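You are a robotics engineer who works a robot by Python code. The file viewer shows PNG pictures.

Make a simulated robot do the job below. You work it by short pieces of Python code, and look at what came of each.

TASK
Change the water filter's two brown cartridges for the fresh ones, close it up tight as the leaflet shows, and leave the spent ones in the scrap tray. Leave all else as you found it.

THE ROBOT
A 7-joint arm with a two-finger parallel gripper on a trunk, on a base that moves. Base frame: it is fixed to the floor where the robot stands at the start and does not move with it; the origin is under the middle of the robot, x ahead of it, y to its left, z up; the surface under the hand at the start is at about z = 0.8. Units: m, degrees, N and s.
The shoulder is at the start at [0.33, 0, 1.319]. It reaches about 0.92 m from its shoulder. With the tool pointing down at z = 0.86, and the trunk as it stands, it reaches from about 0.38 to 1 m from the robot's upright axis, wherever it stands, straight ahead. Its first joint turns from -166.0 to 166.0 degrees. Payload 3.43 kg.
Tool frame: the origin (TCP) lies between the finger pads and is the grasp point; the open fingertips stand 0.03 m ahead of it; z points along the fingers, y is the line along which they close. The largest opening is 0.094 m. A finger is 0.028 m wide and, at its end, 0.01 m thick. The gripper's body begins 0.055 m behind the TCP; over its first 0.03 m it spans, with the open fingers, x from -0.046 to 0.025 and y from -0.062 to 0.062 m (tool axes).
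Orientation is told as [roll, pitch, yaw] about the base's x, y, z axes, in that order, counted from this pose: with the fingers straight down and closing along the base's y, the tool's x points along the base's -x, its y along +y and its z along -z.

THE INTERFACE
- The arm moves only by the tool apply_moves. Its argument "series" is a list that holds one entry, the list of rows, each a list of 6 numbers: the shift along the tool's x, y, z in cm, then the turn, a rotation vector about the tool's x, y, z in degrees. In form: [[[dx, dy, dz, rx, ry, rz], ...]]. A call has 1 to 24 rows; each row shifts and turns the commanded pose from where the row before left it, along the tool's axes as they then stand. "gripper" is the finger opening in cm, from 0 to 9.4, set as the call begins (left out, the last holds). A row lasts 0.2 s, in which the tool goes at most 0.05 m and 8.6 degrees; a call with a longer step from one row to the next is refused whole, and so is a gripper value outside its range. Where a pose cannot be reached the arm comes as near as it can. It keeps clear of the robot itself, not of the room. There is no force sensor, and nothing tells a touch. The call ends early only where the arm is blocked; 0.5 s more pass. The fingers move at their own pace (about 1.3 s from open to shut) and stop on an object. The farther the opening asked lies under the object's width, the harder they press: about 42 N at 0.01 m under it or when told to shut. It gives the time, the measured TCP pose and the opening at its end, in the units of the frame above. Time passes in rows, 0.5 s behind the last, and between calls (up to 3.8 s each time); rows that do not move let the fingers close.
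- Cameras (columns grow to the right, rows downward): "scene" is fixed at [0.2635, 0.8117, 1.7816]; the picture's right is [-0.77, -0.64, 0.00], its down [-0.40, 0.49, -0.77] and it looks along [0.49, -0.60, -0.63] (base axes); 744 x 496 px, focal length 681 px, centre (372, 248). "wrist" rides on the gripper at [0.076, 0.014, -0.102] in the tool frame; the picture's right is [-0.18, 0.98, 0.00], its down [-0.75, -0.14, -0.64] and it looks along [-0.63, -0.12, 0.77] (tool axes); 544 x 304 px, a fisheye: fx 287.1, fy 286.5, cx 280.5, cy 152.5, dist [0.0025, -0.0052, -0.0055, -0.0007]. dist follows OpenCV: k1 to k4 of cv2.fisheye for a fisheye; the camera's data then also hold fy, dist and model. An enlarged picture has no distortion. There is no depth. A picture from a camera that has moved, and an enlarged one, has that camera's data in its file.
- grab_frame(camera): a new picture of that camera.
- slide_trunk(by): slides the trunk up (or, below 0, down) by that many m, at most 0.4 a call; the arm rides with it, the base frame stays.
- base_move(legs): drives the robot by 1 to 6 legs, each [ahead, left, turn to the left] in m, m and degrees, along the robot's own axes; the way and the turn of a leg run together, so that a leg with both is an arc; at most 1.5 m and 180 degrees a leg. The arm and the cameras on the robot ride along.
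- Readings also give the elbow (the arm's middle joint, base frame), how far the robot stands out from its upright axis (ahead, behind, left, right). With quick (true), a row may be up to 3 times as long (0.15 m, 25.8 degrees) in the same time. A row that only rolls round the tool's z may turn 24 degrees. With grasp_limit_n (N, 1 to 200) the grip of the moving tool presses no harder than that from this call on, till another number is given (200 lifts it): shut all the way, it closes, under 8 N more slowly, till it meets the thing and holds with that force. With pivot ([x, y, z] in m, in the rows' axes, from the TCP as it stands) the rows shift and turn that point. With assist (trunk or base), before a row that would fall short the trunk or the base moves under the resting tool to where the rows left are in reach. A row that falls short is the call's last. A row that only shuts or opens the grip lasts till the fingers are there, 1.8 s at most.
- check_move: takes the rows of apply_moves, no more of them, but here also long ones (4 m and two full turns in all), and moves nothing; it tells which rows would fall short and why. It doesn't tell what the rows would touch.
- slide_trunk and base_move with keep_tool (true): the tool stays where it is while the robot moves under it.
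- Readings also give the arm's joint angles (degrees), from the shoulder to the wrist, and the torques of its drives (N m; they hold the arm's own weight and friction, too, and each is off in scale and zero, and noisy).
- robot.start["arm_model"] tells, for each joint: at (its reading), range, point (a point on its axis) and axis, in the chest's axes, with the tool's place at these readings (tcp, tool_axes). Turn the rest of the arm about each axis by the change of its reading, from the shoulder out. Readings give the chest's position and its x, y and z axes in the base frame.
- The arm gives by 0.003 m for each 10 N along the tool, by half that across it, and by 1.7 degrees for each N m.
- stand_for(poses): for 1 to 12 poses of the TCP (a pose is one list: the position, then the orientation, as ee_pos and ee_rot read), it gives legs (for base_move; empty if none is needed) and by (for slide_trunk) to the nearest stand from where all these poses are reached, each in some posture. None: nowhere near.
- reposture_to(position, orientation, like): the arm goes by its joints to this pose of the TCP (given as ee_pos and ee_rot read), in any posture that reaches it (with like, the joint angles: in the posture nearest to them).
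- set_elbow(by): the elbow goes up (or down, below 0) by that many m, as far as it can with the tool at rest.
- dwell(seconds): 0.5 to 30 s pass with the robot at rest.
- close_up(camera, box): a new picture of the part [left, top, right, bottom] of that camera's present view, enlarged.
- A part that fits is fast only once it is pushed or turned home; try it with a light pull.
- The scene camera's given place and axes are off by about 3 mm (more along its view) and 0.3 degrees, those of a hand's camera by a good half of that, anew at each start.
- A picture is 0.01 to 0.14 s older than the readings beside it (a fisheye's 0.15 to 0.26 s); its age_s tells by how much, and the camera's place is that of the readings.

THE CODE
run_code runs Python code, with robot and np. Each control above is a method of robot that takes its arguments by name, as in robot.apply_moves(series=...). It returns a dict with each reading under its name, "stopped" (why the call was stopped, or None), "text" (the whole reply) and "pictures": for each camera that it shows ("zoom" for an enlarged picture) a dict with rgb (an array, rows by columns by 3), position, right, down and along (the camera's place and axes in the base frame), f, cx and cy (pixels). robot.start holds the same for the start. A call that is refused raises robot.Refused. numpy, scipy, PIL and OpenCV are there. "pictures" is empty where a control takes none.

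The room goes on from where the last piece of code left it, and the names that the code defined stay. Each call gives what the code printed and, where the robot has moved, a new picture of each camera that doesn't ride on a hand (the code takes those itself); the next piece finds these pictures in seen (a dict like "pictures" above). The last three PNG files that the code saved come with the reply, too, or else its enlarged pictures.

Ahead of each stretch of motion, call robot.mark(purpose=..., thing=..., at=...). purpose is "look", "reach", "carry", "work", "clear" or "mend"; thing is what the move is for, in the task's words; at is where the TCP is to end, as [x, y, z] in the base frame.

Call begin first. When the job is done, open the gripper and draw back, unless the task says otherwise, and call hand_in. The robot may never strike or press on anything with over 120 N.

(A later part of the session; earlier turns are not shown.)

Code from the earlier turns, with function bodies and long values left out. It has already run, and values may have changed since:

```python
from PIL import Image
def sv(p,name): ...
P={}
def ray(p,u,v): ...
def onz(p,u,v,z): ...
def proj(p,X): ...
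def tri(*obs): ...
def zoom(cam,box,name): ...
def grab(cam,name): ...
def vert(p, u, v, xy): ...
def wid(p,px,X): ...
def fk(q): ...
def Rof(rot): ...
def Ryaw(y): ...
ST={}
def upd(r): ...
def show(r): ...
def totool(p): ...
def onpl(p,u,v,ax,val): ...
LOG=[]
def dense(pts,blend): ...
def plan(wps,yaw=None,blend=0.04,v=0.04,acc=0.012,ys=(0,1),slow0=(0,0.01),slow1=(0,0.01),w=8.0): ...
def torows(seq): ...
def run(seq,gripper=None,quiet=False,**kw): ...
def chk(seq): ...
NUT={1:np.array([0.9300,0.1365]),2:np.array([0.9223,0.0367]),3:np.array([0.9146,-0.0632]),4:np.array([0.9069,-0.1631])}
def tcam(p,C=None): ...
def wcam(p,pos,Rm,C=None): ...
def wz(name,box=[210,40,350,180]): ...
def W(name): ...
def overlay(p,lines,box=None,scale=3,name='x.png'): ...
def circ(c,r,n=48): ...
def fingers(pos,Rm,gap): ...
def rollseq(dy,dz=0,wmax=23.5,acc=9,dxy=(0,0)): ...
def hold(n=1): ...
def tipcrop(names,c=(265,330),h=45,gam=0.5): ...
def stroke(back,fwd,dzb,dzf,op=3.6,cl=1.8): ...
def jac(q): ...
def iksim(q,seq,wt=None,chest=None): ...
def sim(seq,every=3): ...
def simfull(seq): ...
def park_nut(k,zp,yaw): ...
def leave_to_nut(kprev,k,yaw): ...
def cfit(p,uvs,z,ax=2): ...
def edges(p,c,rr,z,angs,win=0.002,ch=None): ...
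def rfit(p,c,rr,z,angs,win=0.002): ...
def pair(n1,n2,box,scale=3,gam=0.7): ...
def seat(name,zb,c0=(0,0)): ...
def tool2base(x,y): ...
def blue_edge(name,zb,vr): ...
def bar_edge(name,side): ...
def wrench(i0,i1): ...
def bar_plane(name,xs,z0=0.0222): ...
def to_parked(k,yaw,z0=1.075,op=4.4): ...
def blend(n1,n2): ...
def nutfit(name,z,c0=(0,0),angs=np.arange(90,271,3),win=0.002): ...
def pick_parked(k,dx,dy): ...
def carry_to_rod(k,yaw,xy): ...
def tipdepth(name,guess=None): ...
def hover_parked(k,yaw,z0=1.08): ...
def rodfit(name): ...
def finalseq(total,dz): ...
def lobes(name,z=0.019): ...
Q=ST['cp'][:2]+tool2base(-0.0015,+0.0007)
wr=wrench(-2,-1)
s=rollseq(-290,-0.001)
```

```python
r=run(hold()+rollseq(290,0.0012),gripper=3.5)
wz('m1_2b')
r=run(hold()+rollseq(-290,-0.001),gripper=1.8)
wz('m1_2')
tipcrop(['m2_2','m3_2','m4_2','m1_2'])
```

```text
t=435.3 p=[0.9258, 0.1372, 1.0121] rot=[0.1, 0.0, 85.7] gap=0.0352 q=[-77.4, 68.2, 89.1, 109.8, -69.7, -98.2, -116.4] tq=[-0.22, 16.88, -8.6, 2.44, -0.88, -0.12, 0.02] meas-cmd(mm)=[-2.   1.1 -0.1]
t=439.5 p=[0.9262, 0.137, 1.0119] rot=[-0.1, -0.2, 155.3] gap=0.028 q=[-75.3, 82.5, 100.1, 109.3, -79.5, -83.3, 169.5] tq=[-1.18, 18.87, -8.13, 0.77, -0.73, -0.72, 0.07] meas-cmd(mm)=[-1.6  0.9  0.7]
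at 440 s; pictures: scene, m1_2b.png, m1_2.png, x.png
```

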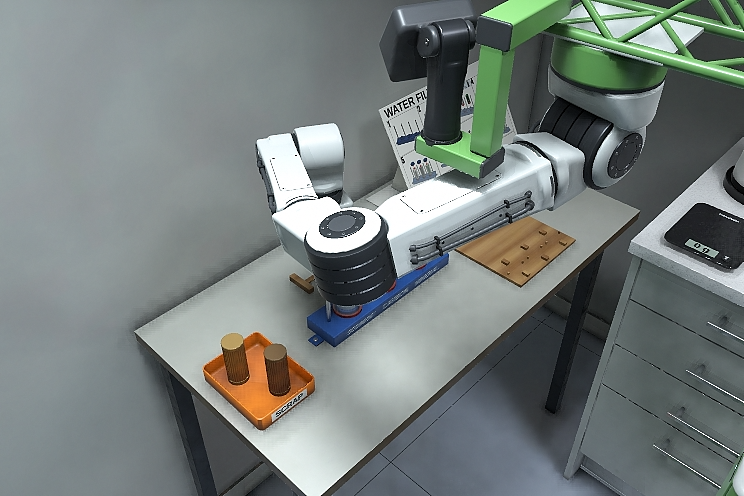

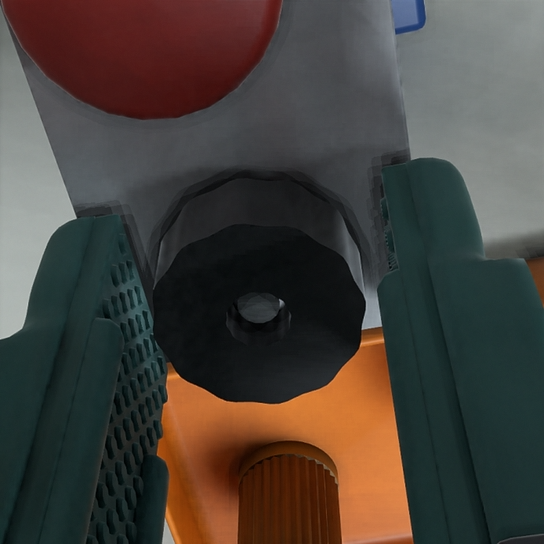

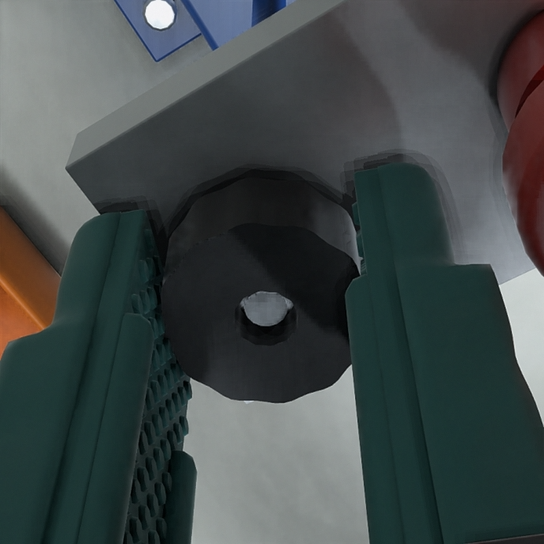

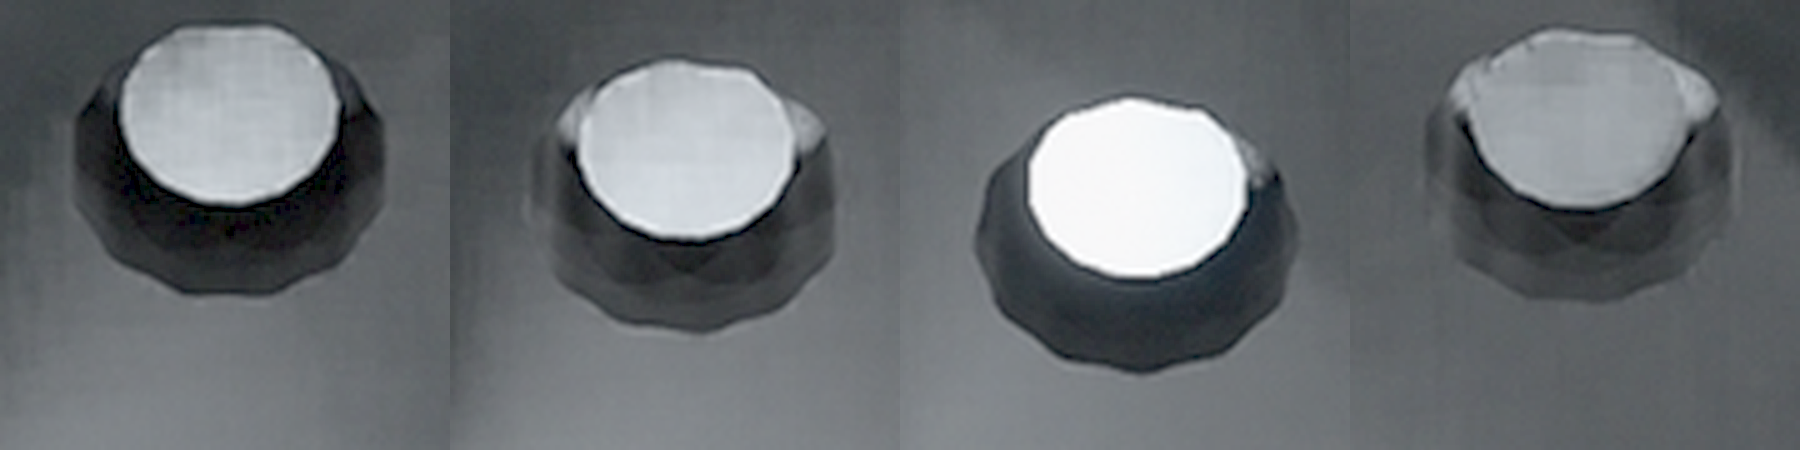

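```python
r=run(hold()+rollseq(290,0.0007),gripper=3.5)
r=run(hold()+rollseq(-290,-0.001),gripper=1.8)
wz('m1_3')
tipcrop(['m2_3','m3_3','m4_3','m1_3'])
```

```text
t=443.8 p=[0.9258, 0.1377, 1.012] rot=[0.1, -0.1, 85.8] gap=0.0347 q=[-77.4, 68.0, 88.6, 109.9, -69.6, -98.6, -116.3] tq=[-0.34, 16.98, -8.77, 2.94, -0.85, -0.1, 0.03] meas-cmd(mm)=[-2.   1.6  0.1]
t=447.8 p=[0.9256, 0.1373, 1.0116] rot=[0.1, 0.2, 155.8] gap=0.0273 q=[-75.6, 82.1, 100.4, 109.3, -79.1, -82.7, 169.3] tq=[-0.76, 17.96, -7.53, 1.44, -1.01, -0.73, 0.1] meas-cmd(mm)=[-2.2  1.2  0.7]
at 448 s; pictures: scene, m1_3.png, x.png
```

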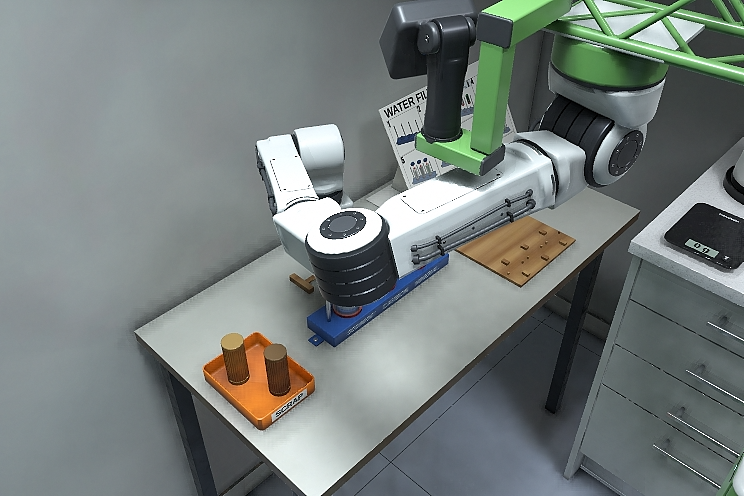

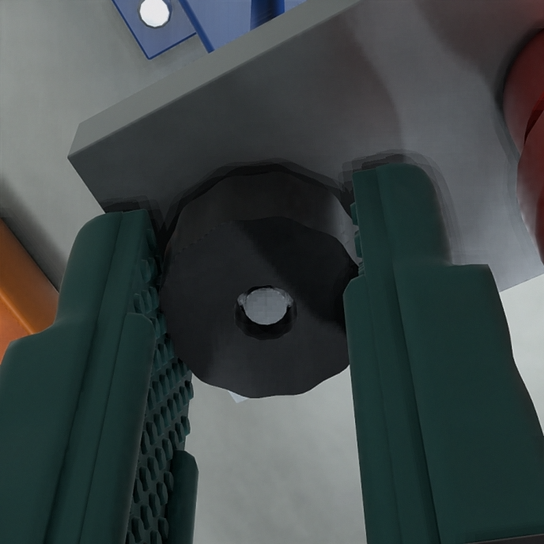

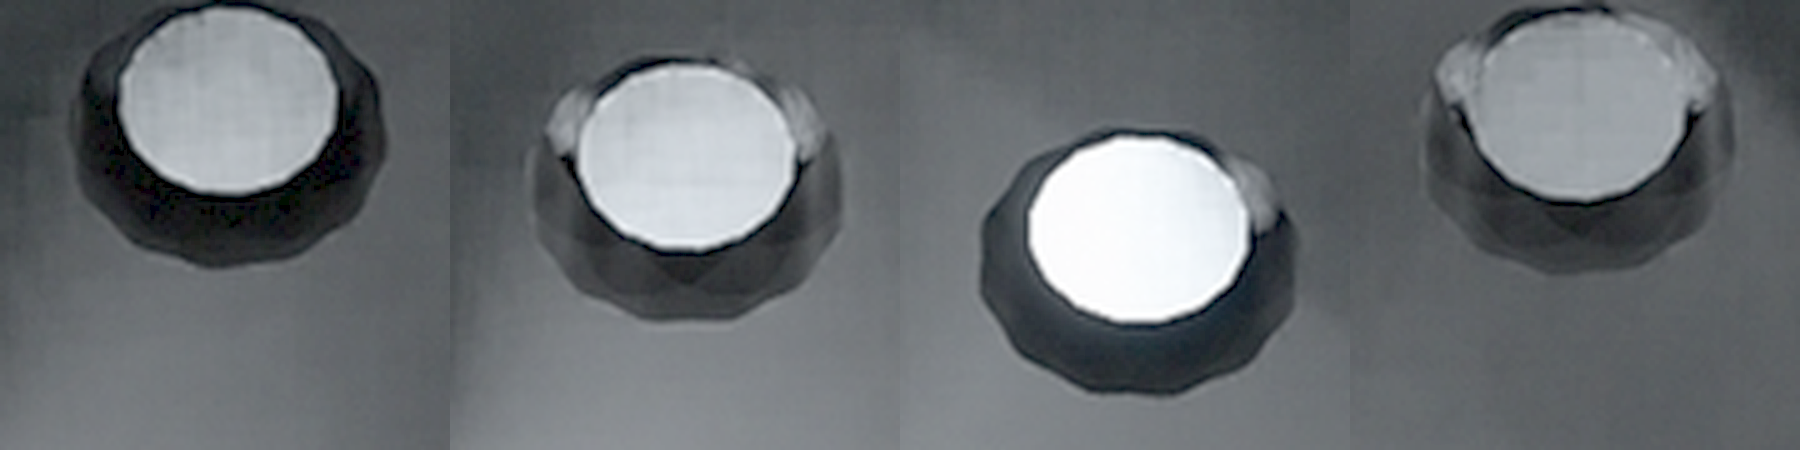

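```python
r=run([(ST['cp']+np.array([0.0008,-0.0008,0]),ST['cyaw'])] + [(p+np.array([0.0008,-0.0008,0]),y) for p,y in rollseq(290,0.0007)],gripper=3.5)
wz('m1_4b')
r=run(hold()+finalseq(285,-0.0009),gripper=1.8)
wz('m1_4')
tipcrop(['m2_end','m3_end','m4_7','m1_4'])
```

```text
t=451.3 p=[0.9258, 0.1369, 1.0118] rot=[0.2, 0.0, 85.4] gap=0.035 q=[-77.3, 67.1, 88.1, 109.7, -68.9, -99.4, -115.8] tq=[-0.25, 17.12, -8.44, 2.95, -0.91, -0.07, 0.09] meas-cmd(mm)=[-2.8  1.6  0.2]
t=456.5 p=[0.9278, 0.1376, 1.0105] rot=[0.2, -0.1, 160.8] gap=0.0273 q=[-75.3, 82.4, 100.5, 108.9, -79.5, -82.7, 164.4] tq=[-0.42, 19.94, -10.89, 1.39, -1.05, -0.05, 0.19] meas-cmd(mm)=[-0.8  2.3 -0.2]
at 457 s; pictures: scene, m1_4b.png, m1_4.png, x.png
```

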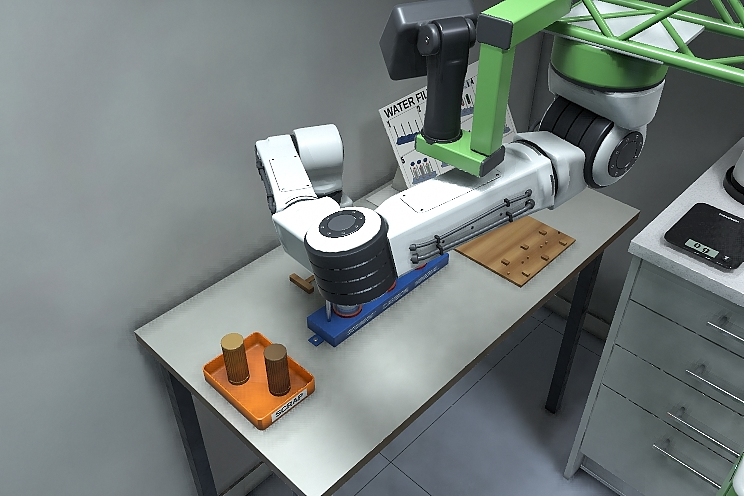

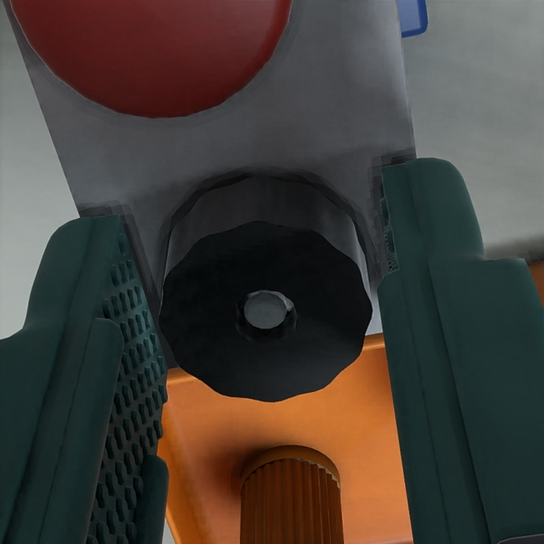

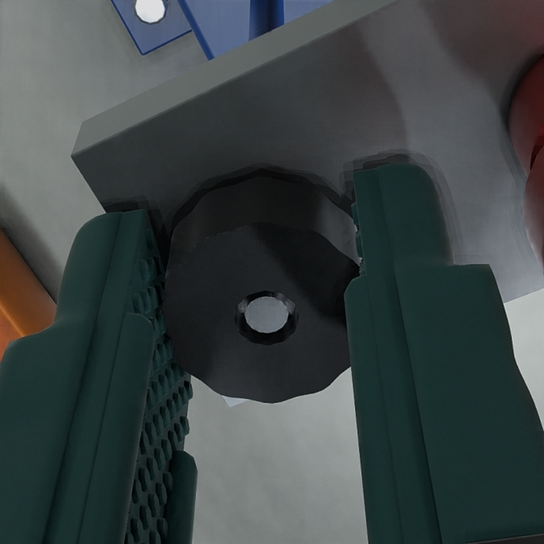

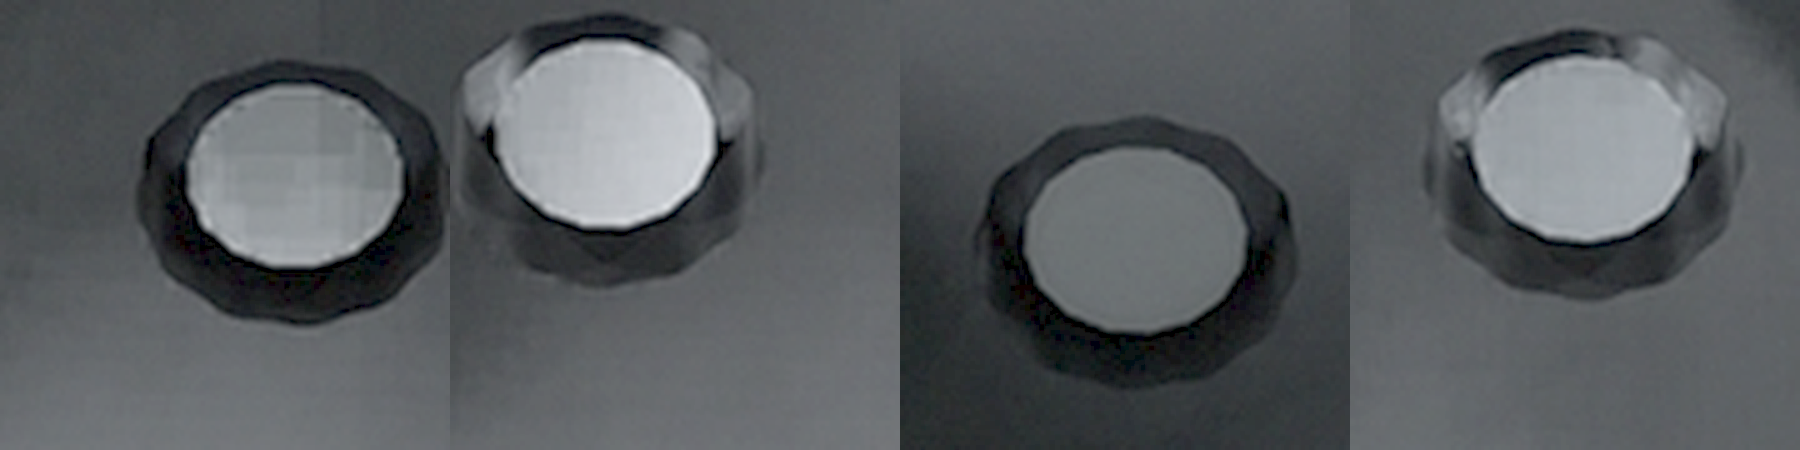

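```python
r=run(hold()+rollseq(105,0.0005),gripper=3.5)
wz('m1_5b')
def slowturn(steps,dz=0):
    c=np.cumsum(steps); return [(ST['cp']+np.array([0,0,dz*x/c[-1]]),ST['cyaw']-x) for x in c]
r=run(hold()+slowturn([6,12,14,12,8,6,4],-0.0002),gripper=1.8)
wz('m1_5')
tipcrop(['m2_end','m4_7','m1_4','m1_5'])
```

```text
t=458.9 p=[0.9272, 0.1372, 1.0117] rot=[-0.2, 0.1, -94.4] gap=0.0347 q=[-76.5, 74.9, 93.7, 109.4, -74.6, -91.8, 61.3] tq=[0.12, 18.27, -8.26, 1.61, -0.92, -0.13, 0.03] meas-cmd(mm)=[-1.4  1.9  0.5]
t=461.8 p=[0.9272, 0.1365, 1.0128] rot=[0.2, 0.0, -155.9] gap=0.0273 q=[-75.9, 79.4, 97.6, 109.2, -77.5, -86.4, 121.5] tq=[1.27, 16.18, -7.21, 2.5, -0.81, -0.36, 0.42] meas-cmd(mm)=[-1.4  1.2  1.8]
at 462 s; pictures: scene, m1_5b.png, m1_5.png, x.png
```

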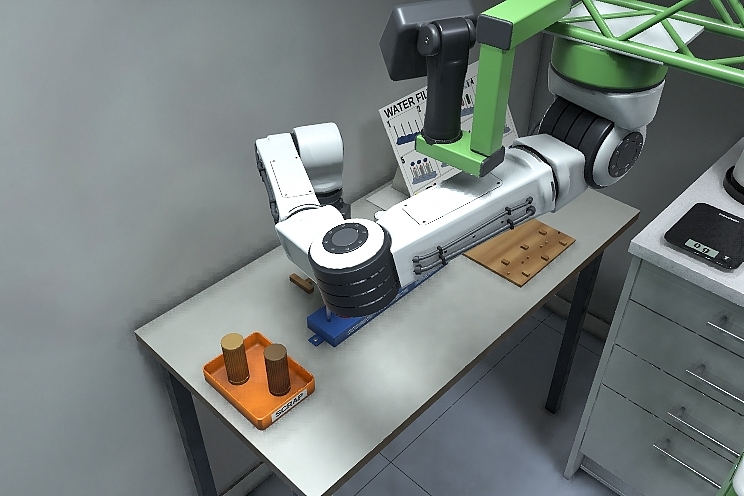

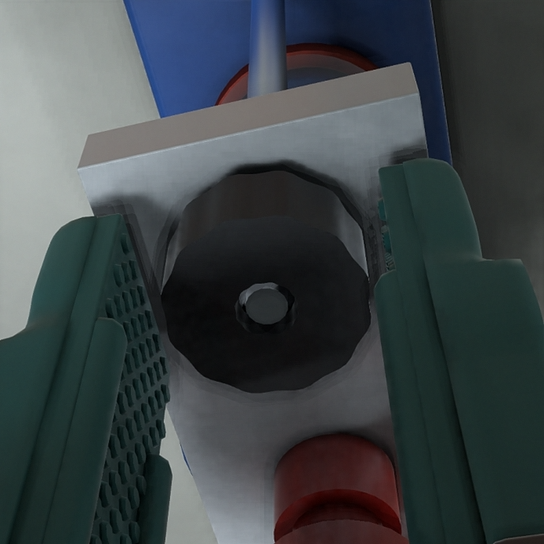

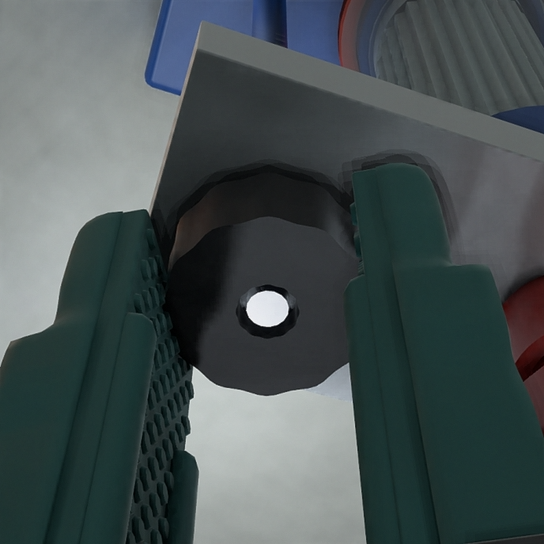

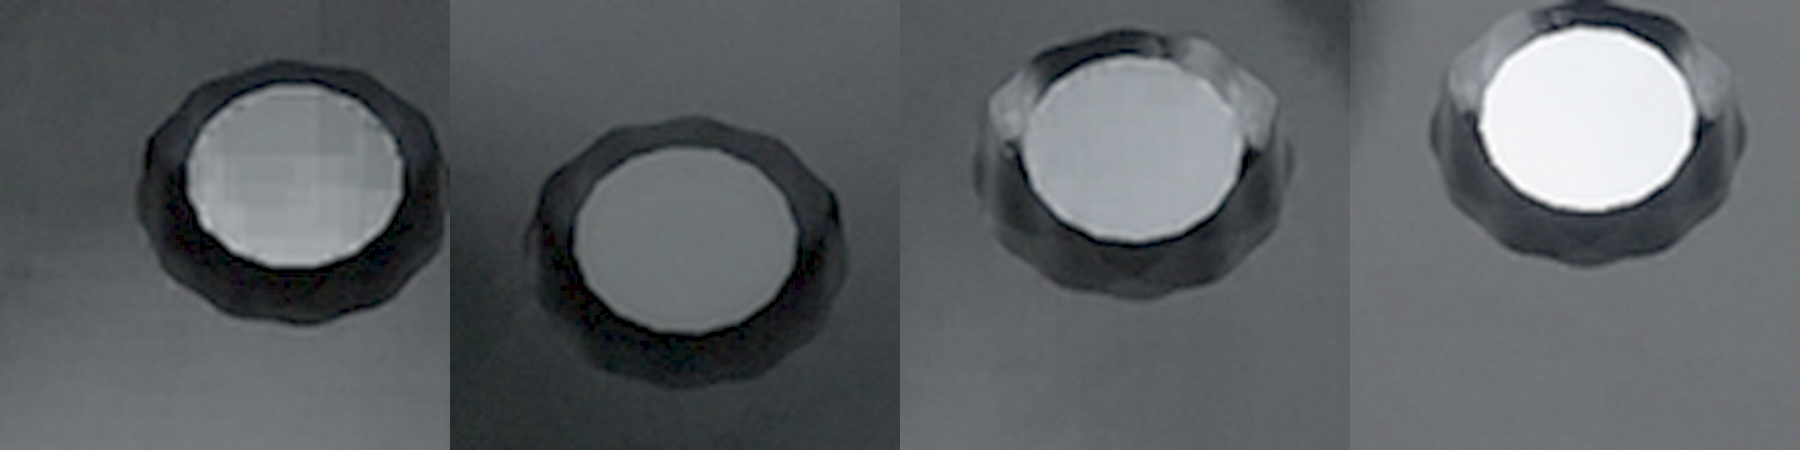

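```python
for i,l in enumerate(LOG):
    p=l[2]
    if p[2]<1.02 and p[2]>1.0 and (np.linalg.norm(p[:2]-NUT[2])<0.006 or np.linalg.norm(p[:2]-NUT[3])<0.006 or np.linalg.norm(p[:2]-NUT[4])<0.006) and i>len(LOG)-90:
        print(i,np.round(l[0],4),round(l[1],1),l[2],l[3][2],l[4],l[5][6],l[6][6])
print(len(LOG))
Image.fromarray(np.hstack([P['m2_end']['rgb'],P['m3_end']['rgb'],P['m4_7']['rgb']])).save('x.png')
```

```text
113 [0.9213 0.0358 1.021 ] 85.5 [0.9194 0.0359 1.0196] 85.3 0.0275 -135.9 0.04
114 [0.9213 0.0358 1.0128] 85.5 [0.9199 0.0354 1.0144] 85.2 0.0275 -135.6 0.04
115 [0.9213 0.0358 1.0118] -204.5 [0.9209 0.0369 1.0151] 155.6 0.0275 151.1 0.06
116 [0.9213 0.0358 1.0127] 85.5 [0.9202 0.0375 1.0145] 85.7 0.0348 -133.3 0.03
117 [0.9213 0.0358 1.0117] -204.5 [0.9198 0.0373 1.0108] 155.3 0.0276 151.8 0.03
118 [0.9213 0.0358 1.0126] 85.5 [0.9201 0.0377 1.0136] 85.5 0.0343 -133.6 0.1
119 [0.9213 0.0358 1.0116] -204.5 [0.9201 0.0378 1.0112] 155.1 0.0273 152.1 0.08
120 [0.9213 0.0358 1.012 ] 85.5 [0.9214 0.0367 1.0115] 85.4 0.0348 -133.3 0.06
121 [0.9213 0.0358 1.0113] -109.5 [0.9199 0.0358 1.0101] -109.4 0.0274 56.5 0.26
122 [0.9213 0.0358 1.0113] -124.5 [0.9199 0.0358 1.0101] -124.4 0.0277 71.8 0.24
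123 [0.9213 0.0358 1.0113] -139.5 [0.92   0.0359 1.01  ] -139.3 0.0277 86.8 0.34
124 [0.9213 0.0358 1.0113] -154.5 [0.92   0.0359 1.01  ] -154.3 0.0277 101.6 0.41
125 [0.9213 0.0358 1.0113] -169.5 [0.9201 0.0359 1.01  ] -169.1 0.0277 116.9 0.43
126 [0.9213 0.0358 1.0113] -184.5 [0.9203 0.0359 1.0099] 175.8 0.0278 131.7 0.46
127 [0.9213 0.0358 1.0113] -184.5 [0.9218 0.0377 1.011 ] 175.5 0.0345 132.1 0.01
132 [ 0.9125 -0.0644  1.021 ] 85.5 [ 0.9114 -0.0638  1.0192] 85.1 0.0273 -151.0 0.02
133 [ 0.9125 -0.0644  1.0128] 85.5 [ 0.9122 -0.0636  1.0148] 85.0 0.0273 -150.6 0.12
134 [ 0.9125 -0.0652  1.0118] -204.5 [ 0.914  -0.064   1.0147] 155.6 0.0273 134.6 -0.01
135 [ 0.9128 -0.0652  1.013 ] 85.5 [ 0.9107 -0.0641  1.0127] 85.4 0.034 -149.0 0.0
136 [ 0.9128 -0.0652  1.012 ] -204.5 [ 0.9126 -0.0639  1.0115] 155.3 0.0274 134.7 0.14
137 [ 0.9128 -0.0648  1.0127] 85.5 [ 0.9131 -0.0631  1.0126] 85.5 0.0335 -148.8 -0.02
138 [ 0.9128 -0.0648  1.0117] -204.5 [ 0.912  -0.063   1.0114] 155.3 0.0276 134.8 0.05
139 [ 0.9128 -0.0648  1.0122] 85.5 [ 0.9128 -0.0637  1.0115] 85.6 0.0336 -149.3 0.01
140 [ 0.9128 -0.0648  1.0113] -184.5 [ 0.9123 -0.0634  1.0089] 175.9 0.027 114.5 0.4
141 [ 0.9128 -0.0648  1.0113] -184.5 [ 0.9114 -0.0648  1.0093] 175.4 0.0342 114.4 0.03
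147 [ 0.9059 -0.1625  1.011 ] 60.0 [ 0.9055 -0.1621  1.0151] 60.0 0.0275 -138.8 0.1
148 [ 0.9048 -0.1641  1.01  ] -230.0 [ 0.9035 -0.1614  1.0136] 130.1 0.0272 147.6 0.06
149 [ 0.9048 -0.1641  1.011 ] 60.0 [ 0.9038 -0.1647  1.0103] 60.3 0.0353 -136.9 0.08
150 [ 0.9048 -0.1641  1.01  ] -230.0 [ 0.905  -0.1647  1.0106] 129.8 0.0275 147.6 0.09
151 [ 0.9048 -0.1641  1.0104] 60.0 [ 0.9038 -0.1626  1.0099] 60.3 0.0356 -135.0 0.13
152 [ 0.9048 -0.1641  1.0094] -230.0 [ 0.9062 -0.1637  1.008 ] 130.0 0.0278 147.5 0.07
153 [ 0.9048 -0.1641  1.0098] 60.0 [ 0.9038 -0.1621  1.0081] 60.2 0.0347 -137.2 -0.03
154 [ 0.9048 -0.1641  1.0089] -212.0 [ 0.9037 -0.1614  1.0074] 148.2 0.0271 129.3 0.23
155 [ 0.9048 -0.1641  1.0089] -217.0 [ 0.9037 -0.1614  1.0074] 143.2 0.027 134.3 0.26
156 [ 0.9048 -0.1641  1.0089] -244.0 [ 0.9036 -0.1614  1.0073] 116.6 0.027 160.8 0.29
157 [ 0.9048 -0.1641  1.0089] -54.0 [ 0.9029 -0.1627  1.0063] -54.0 0.0348 -26.3 0.08
158 [ 0.9048 -0.1641  1.0089] -114.0 [ 0.9049 -0.1634  1.0059] -113.4 0.0272 32.0 0.45
159 [ 0.9048 -0.1641  1.0089] -114.0 [ 0.9035 -0.163   1.0062] -114.0 0.0362 32.4 0.09
175
at 462 s; pictures: x.png
```

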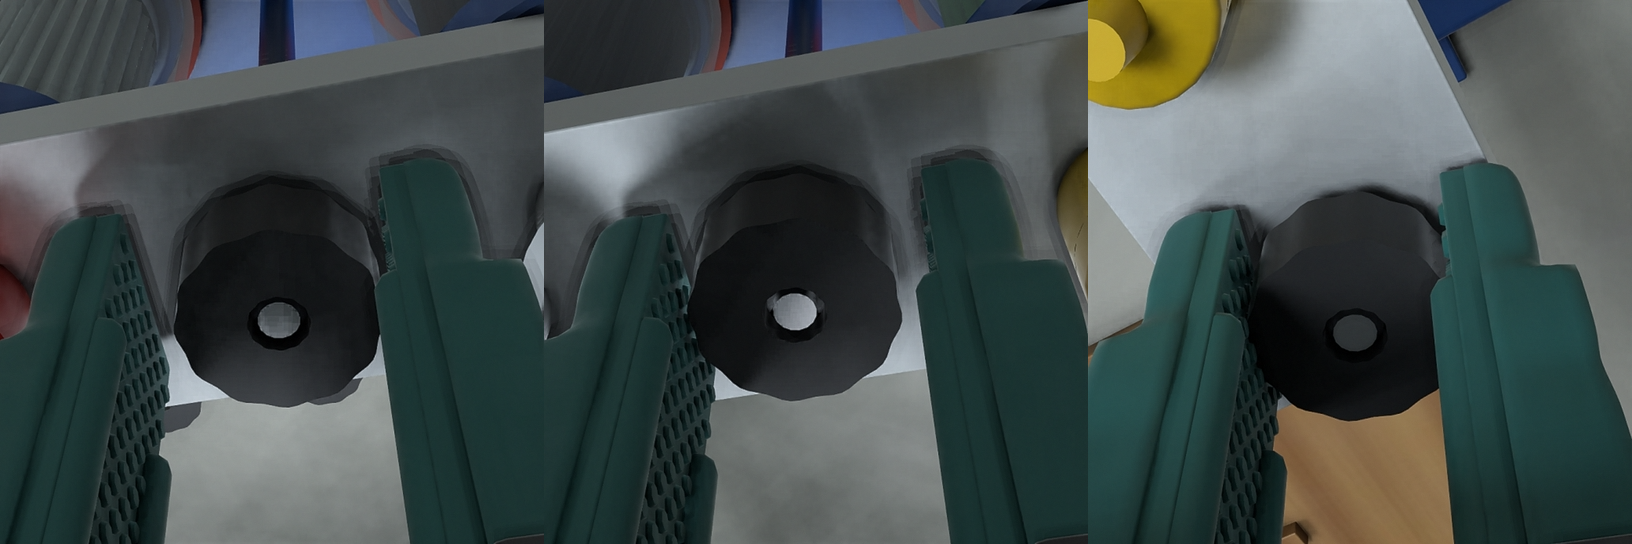

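```python
for n in ['s_l','w0a','w0b','w0c','w1a','w1b','w1c','s_wall']: print(n,P[n]['rgb'].shape)
ims=[Image.fromarray(P[n]['rgb']) for n in ['s_l','w0a','w0b','w0c','w1a','w1b','w1c']]
W=600
canvas=Image.new('RGB',(W*4,W*2))
for i,im in enumerate(ims):
    im=im.copy(); im.thumbnail((W,W)); canvas.paste(im,((i%4)*W,(i//4)*W))
canvas.save('x.png')
```

```text
s_l (496, 744, 3)
w0a (544, 544, 3)
w0b (544, 544, 3)
w0c (544, 544, 3)
w1a (544, 544, 3)
w1b (544, 544, 3)
w1c (544, 544, 3)
s_wall (496, 744, 3)
at 462 s; pictures: none, as the robot has not moved
```

```python
canvas.save('leaf_montage.png')
import os; print(os.getcwd())
```

```text
/workdir/runs/start0
at 462 s; pictures: none, as the robot has not moved
```

View /workdir/runs/start0/leaf_montage.png

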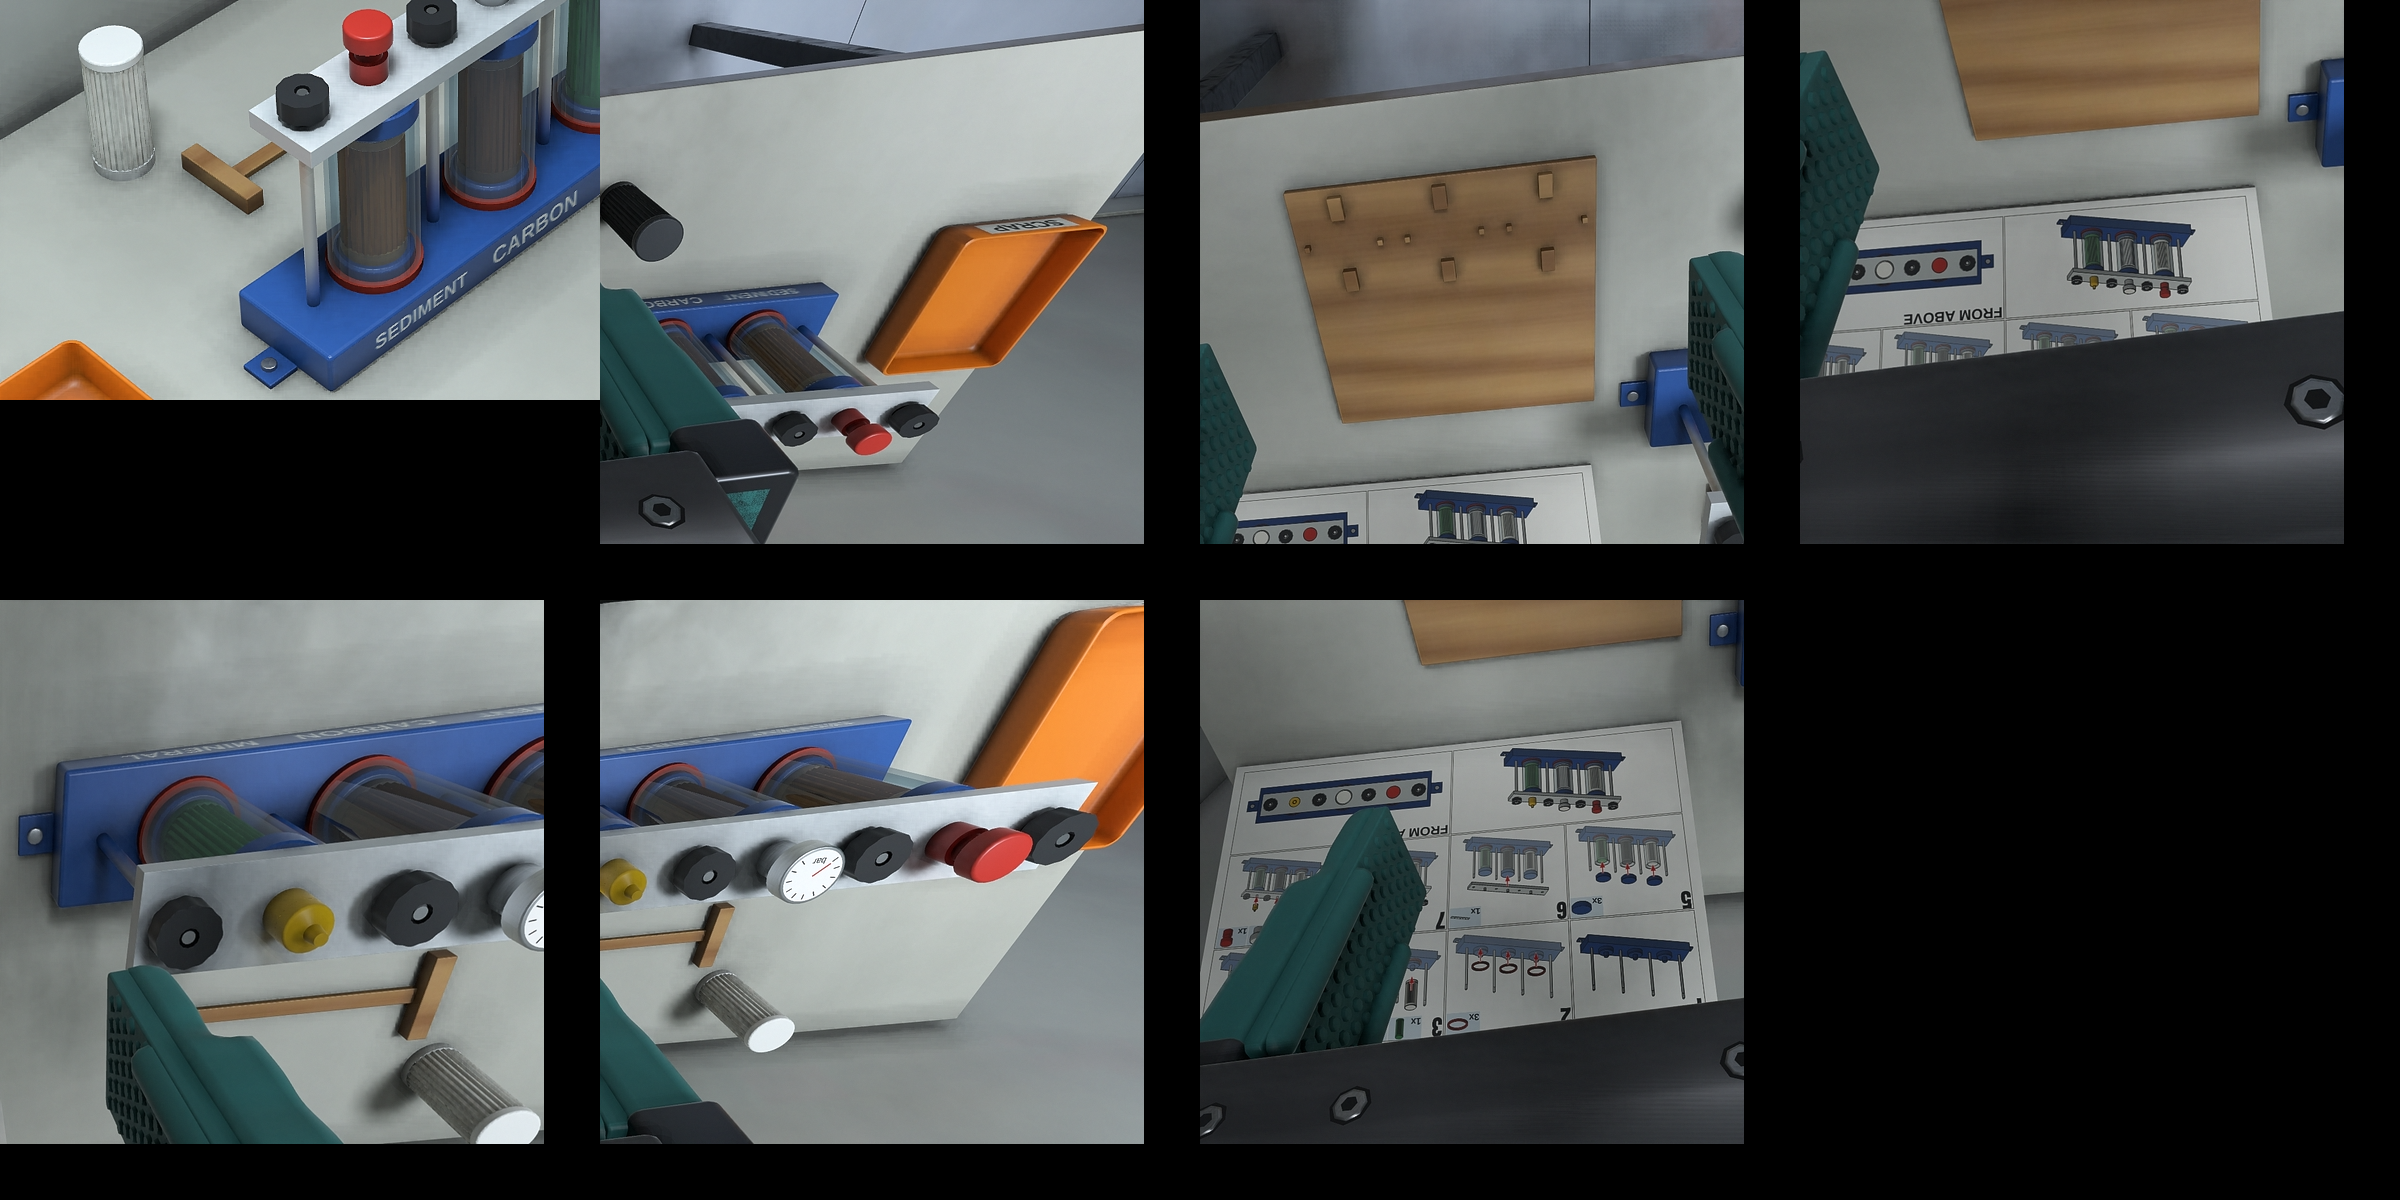

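```python
T2=np.array([0.9213,0.0344,1.0105])
robot.mark(purpose='reach',thing='filter nut 2: second round of tightening',at=[0.920,0.036,1.011])
a=ST['cp'].copy()
s=hold()+plan([[a[0],a[1],1.058],[T2[0],T2[1],1.058],T2],yaw=-94.5,blend=0.014,v=0.03,ys=(0.12,0.72),slow1=(0.02,0.008))
print(len(s)); 
for p,y in s: print(np.round(p,4),round(y,1))
r=run(s,gripper=3.6)
wz('r2_0')
tipcrop(['m2_end','m1_5b','r2_0'])
```

```text
16
[0.9286 0.1353 1.011 ] -156.5
[0.9286 0.1353 1.0186] -156.5
[0.9286 0.1353 1.0374] -156.2
[0.9284 0.1326 1.0536] -149.6
[0.9277 0.1227 1.058 ] -141.8
[0.9269 0.1116 1.058 ] -134.1
[0.9261 0.1005 1.058 ] -126.3
[0.9253 0.0894 1.058 ] -118.5
[0.9245 0.0783 1.058 ] -110.8
[0.9237 0.0672 1.058 ] -103.0
[0.9226 0.0525 1.058 ] -95.6
[0.9213 0.0346 1.0475] -94.5
[0.9213 0.0344 1.0319] -94.5
[0.9213 0.0344 1.024 ] -94.5
[0.9213 0.0344 1.0162] -94.5
[0.9213 0.0344 1.0105] -94.5
t=466.0 p=[0.9209, 0.0353, 1.0098] rot=[-0.1, -0.3, -94.5] gap=0.0361 q=[-65.0, 74.7, 95.8, 114.9, -73.9, -91.3, 44.1] tq=[-0.42, 16.48, -8.57, 1.94, -0.88, -0.01, 0.14] meas-cmd(mm)=[-0.4  0.9 -0.7]
at 466 s; pictures: scene, r2_0.png, x.png
```

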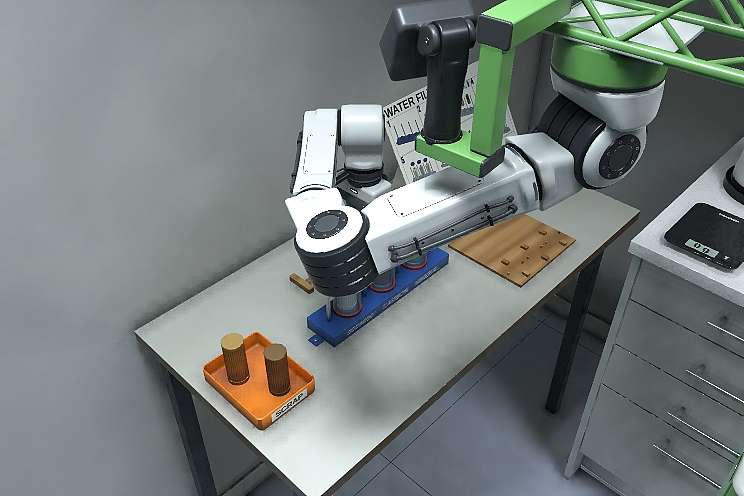

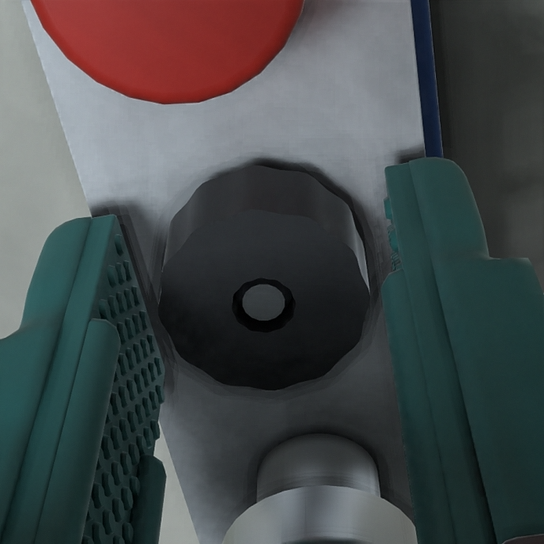

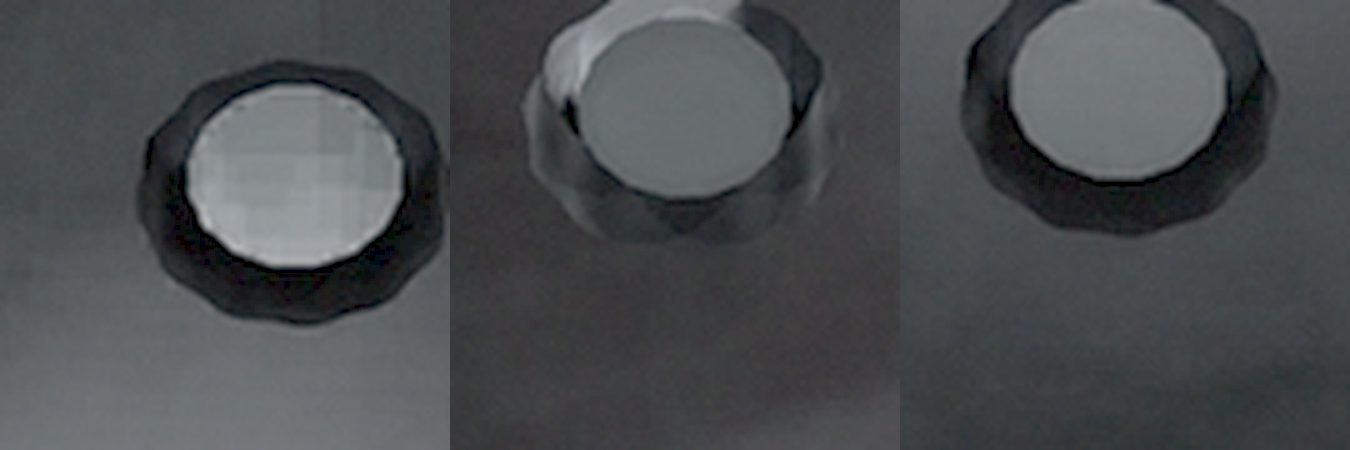

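```python
robot.mark(purpose='work',thing='filter nut 2: second round of tightening',at=[0.920,0.036,1.010])
c=ST['cp']+np.array([-0.0004,0.0011,0])
y0=ST['cyaw']
s=[(c,y0)]*4+[(c,y0-x) for x in (4,10,15)]
r=run(s,gripper=1.8)
wz('r2_1')
```

```text
t=467.8 p=[0.9206, 0.0364, 1.0093] rot=[-0.1, 0.0, -109.3] gap=0.0274 q=[-64.8, 76.0, 96.7, 115.0, -74.5, -90.0, 58.5] tq=[1.09, 17.16, -8.65, 2.94, -1.48, -0.1, 0.17] meas-cmd(mm)=[-0.3  0.9 -1.2]
at 468 s; pictures: scene, r2_1.png
```

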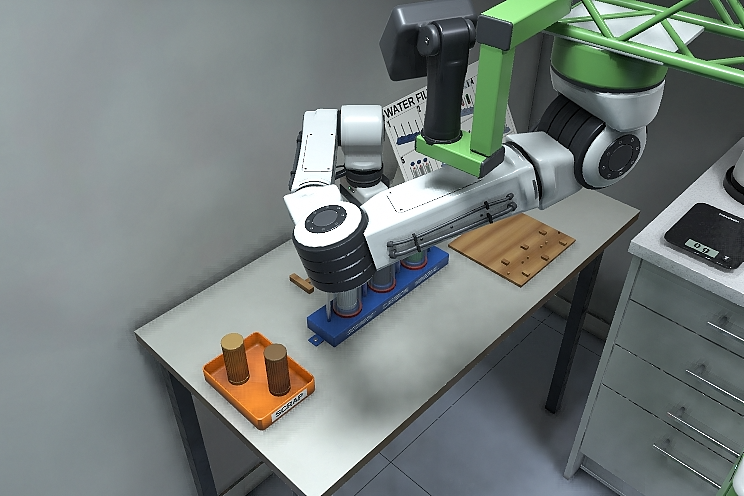

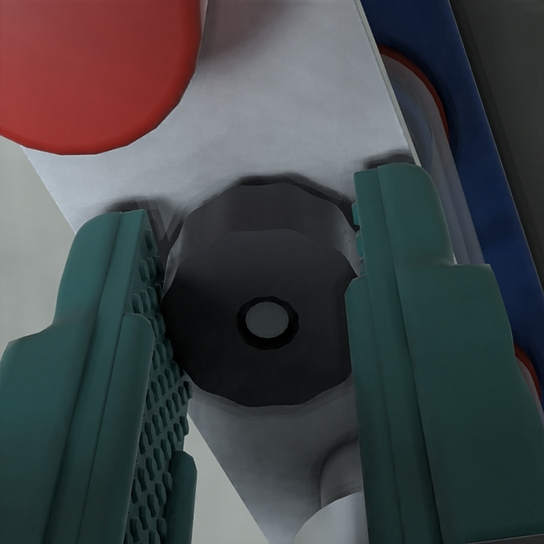

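```python
r=run(slowturn([6,12,14,12,8,6,4],-0.0002))
wz('r2_2')
```

```text
t=469.5 p=[0.9197, 0.0359, 1.0104] rot=[-0.1, 0.2, -171.2] gap=0.0273 q=[-63.7, 81.3, 100.7, 114.9, -77.4, -84.1, 118.7] tq=[0.54, 17.19, -8.03, 1.86, -0.77, 0.09, 0.3] meas-cmd(mm)=[-1.2  0.4  0.1]
at 469 s; pictures: scene, r2_2.png
```

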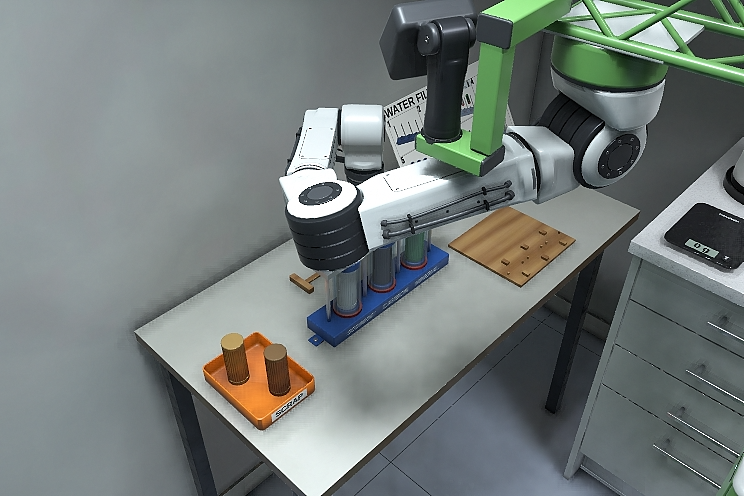

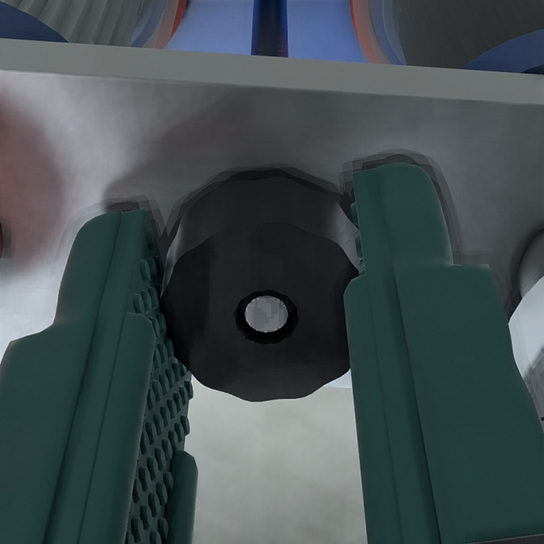

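```python
g=robot.grab_frame(camera='wrist'); print([k for k in g.keys()])
if 'joint torques' in g: print([robot.grab_frame(camera='wrist')['joint torques'][6] for _ in range(6)])
from scipy.optimize import least_squares
X=np.array([-1.5,-.5,.5,1.5]); XR=np.array([-1,0,1.])
def loads(th,kn,kr,th0):
    act=np.array(th)>th0
    for _ in range(8):
        A=np.zeros((2,2)); b=np.zeros(2)
        for x in XR: v=np.array([1,x]); A+=kr*np.outer(v,v)
        for x,t,a in zip(X,th,act):
            if a: v=np.array([1,x]); A+=kn*np.outer(v,v); b+=kn*(t-th0)*v
        ab=np.linalg.solve(A,b); F=kn*(np.array(th)-th0-ab[0]-ab[1]*X); act=F>0
    return np.maximum(F,0)
D=[([0,t,0,0],1,v) for t,v in zip((1065,1080,1095,1110,1125,1140),(.26,.24,.34,.41,.43,.46))]
D+=[([0,1140,1140,0],2,.40)]+[([0,1140,1140,t],3,v) for t,v in ((1142,.23),(1147,.26),(1174,.29),(1222,.45))]
D+=[([1155,1140,1140,1222],0,.19),([1217,1140,1140,1222],0,.42),([1217,1155,1140,1222],1,.17),([1217,1217,1140,1222],1,.30)]
f=lambda p:[0.07+loads(t,np.exp(p[0]),np.exp(p[1]),p[2])[i]-v for t,i,v in D]
o=least_squares(f,[np.log(.006),np.log(.003),1010],x_scale=[1,1,100]); print(np.exp(o.x[:2]),o.x[2],np.round(o.fun,2))
for th in ([1120]*4,[1217,1217,1217,1222],[1217,1235,1235,1222],[1217,1247,1247,1222]):
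    print(th,np.round(0.07+loads(th,*np.exp(o.x[:2]),o.x[2]),2))
```

```text
['stopped', 'text', 'taken', 'pictures']
[0.0028 0.0026] 957.5411483250098 [ 0.01  0.06 -0.01 -0.05 -0.04 -0.05 -0.03 -0.02 -0.04 -0.04 -0.14  0.15  0.02  0.08  0.09]
[1120, 1120, 1120, 1120] [0.26 0.26 0.26 0.26]
[1217, 1217, 1217, 1222] [0.37 0.37 0.36 0.38]
[1217, 1235, 1235, 1222] [0.36 0.4  0.4  0.36]
[1217, 1247, 1247, 1222] [0.35 0.43 0.42 0.35]
at 469 s; pictures: none, as the robot has not moved
```

```python
r=run(slowturn([5,8,4]))
off=ST['p']-ST['cp']; print(off)
T3=np.array([0.9123,-0.0638,1.0102])-np.array([-0.0006,0.0008,-0.0008])
robot.mark(purpose='reach',thing='filter nut 3: second round of tightening',at=[0.912,-0.064,1.010])
a=ST['cp'].copy()
s=hold()+plan([[a[0],a[1],1.060],[T3[0],T3[1],1.060],T3],yaw=-94.5,blend=0.014,v=0.03,ys=(0.17,0.72),slow1=(0.02,0.008))
for p,y in s: print(np.round(p,4),round(y,1))
r=run(s,gripper=3.45)
wz('r3_0')
```

```text
t=470.4 p=[0.9192, 0.0361, 1.0104] rot=[0.1, 0.0, 172.4] gap=0.0278 q=[-63.5, 83.3, 101.8, 115.1, -78.8, -82.0, 134.6] tq=[0.71, 16.82, -7.94, 0.94, -0.68, -0.15, 0.5] meas-cmd(mm)=[-1.7  0.6  0.1]
[-0.0017  0.0006  0.0001]
[0.9209 0.0355 1.0103] -188.5
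[0.9209 0.0355 1.0183] -188.5
[0.9209 0.0355 1.0381] -188.5
[0.9207 0.0333 1.0549] -183.9
[0.9202 0.0264 1.0595] -176.0
[0.9196 0.0194 1.06  ] -168.0
[0.9191 0.0124 1.06  ] -160.0
[0.9185 0.0054 1.06  ] -152.0
[ 0.9179 -0.0017  1.06  ] -144.0
[ 0.9174 -0.0087  1.06  ] -136.0
[ 0.9168 -0.0157  1.06  ] -128.0
[ 0.9162 -0.0227  1.06  ] -120.1
[ 0.9157 -0.0298  1.06  ] -112.1
[ 0.9151 -0.0369  1.06  ] -104.1
[ 0.9143 -0.0477  1.06  ] -96.2
[ 0.9129 -0.0642  1.0505] -94.5
[ 0.9129 -0.0646  1.0333] -94.5
[ 0.9129 -0.0646  1.0249] -94.5
[ 0.9129 -0.0646  1.0169] -94.5
[ 0.9129 -0.0646  1.011 ] -94.5
t=475.2 p=[0.913, -0.0633, 1.0113] rot=[-0.1, 0.0, -94.6] gap=0.0349 q=[-49.7, 74.8, 95.5, 115.9, -74.1, -91.8, 28.1] tq=[-0.31, 16.51, -8.2, 2.32, -0.83, 0.0, -0.04] meas-cmd(mm)=[0.1 1.3 0.3]
at 475 s; pictures: scene, r3_0.png
```

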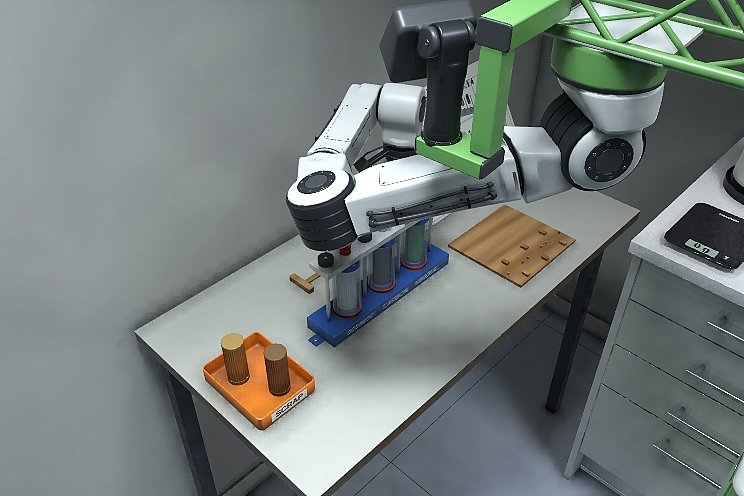

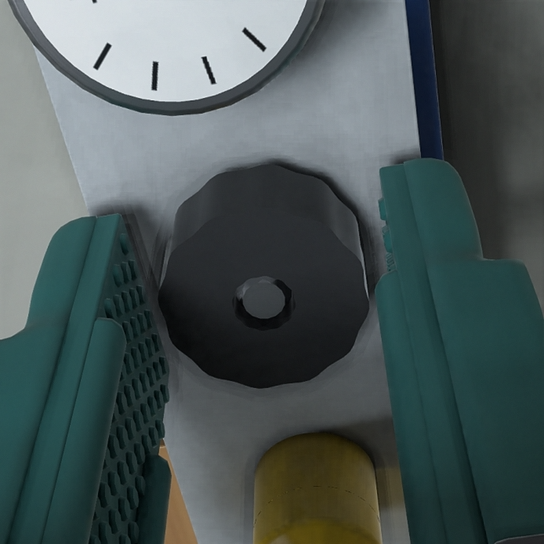

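```python
robot.mark(purpose='work',thing='filter nut 3: second round of tightening',at=[0.912,-0.063,1.010])
c=ST['cp']+np.array([-0.0004,0.0003,-0.001])
y0=ST['cyaw']
s=[(c,y0)]*4+[(c,y0-x) for x in np.cumsum([6,12,16,16,13,10,8,5,3])]
r=run(s,gripper=1.8)
wz('r3_1')
tipcrop(['m4_7','m1_5','r2_2','r3_1'])
```

```text
t=478.2 p=[0.9114, -0.0632, 1.0112] rot=[0.1, 0.1, 176.9] gap=0.0278 q=[-48.4, 82.4, 101.8, 115.8, -77.8, -82.7, 114.2] tq=[0.05, 16.97, -7.3, 2.06, -1.16, -0.25, 0.33] meas-cmd(mm)=[-1.1  1.1  1.2]
at 478 s; pictures: scene, r3_1.png, x.png
```

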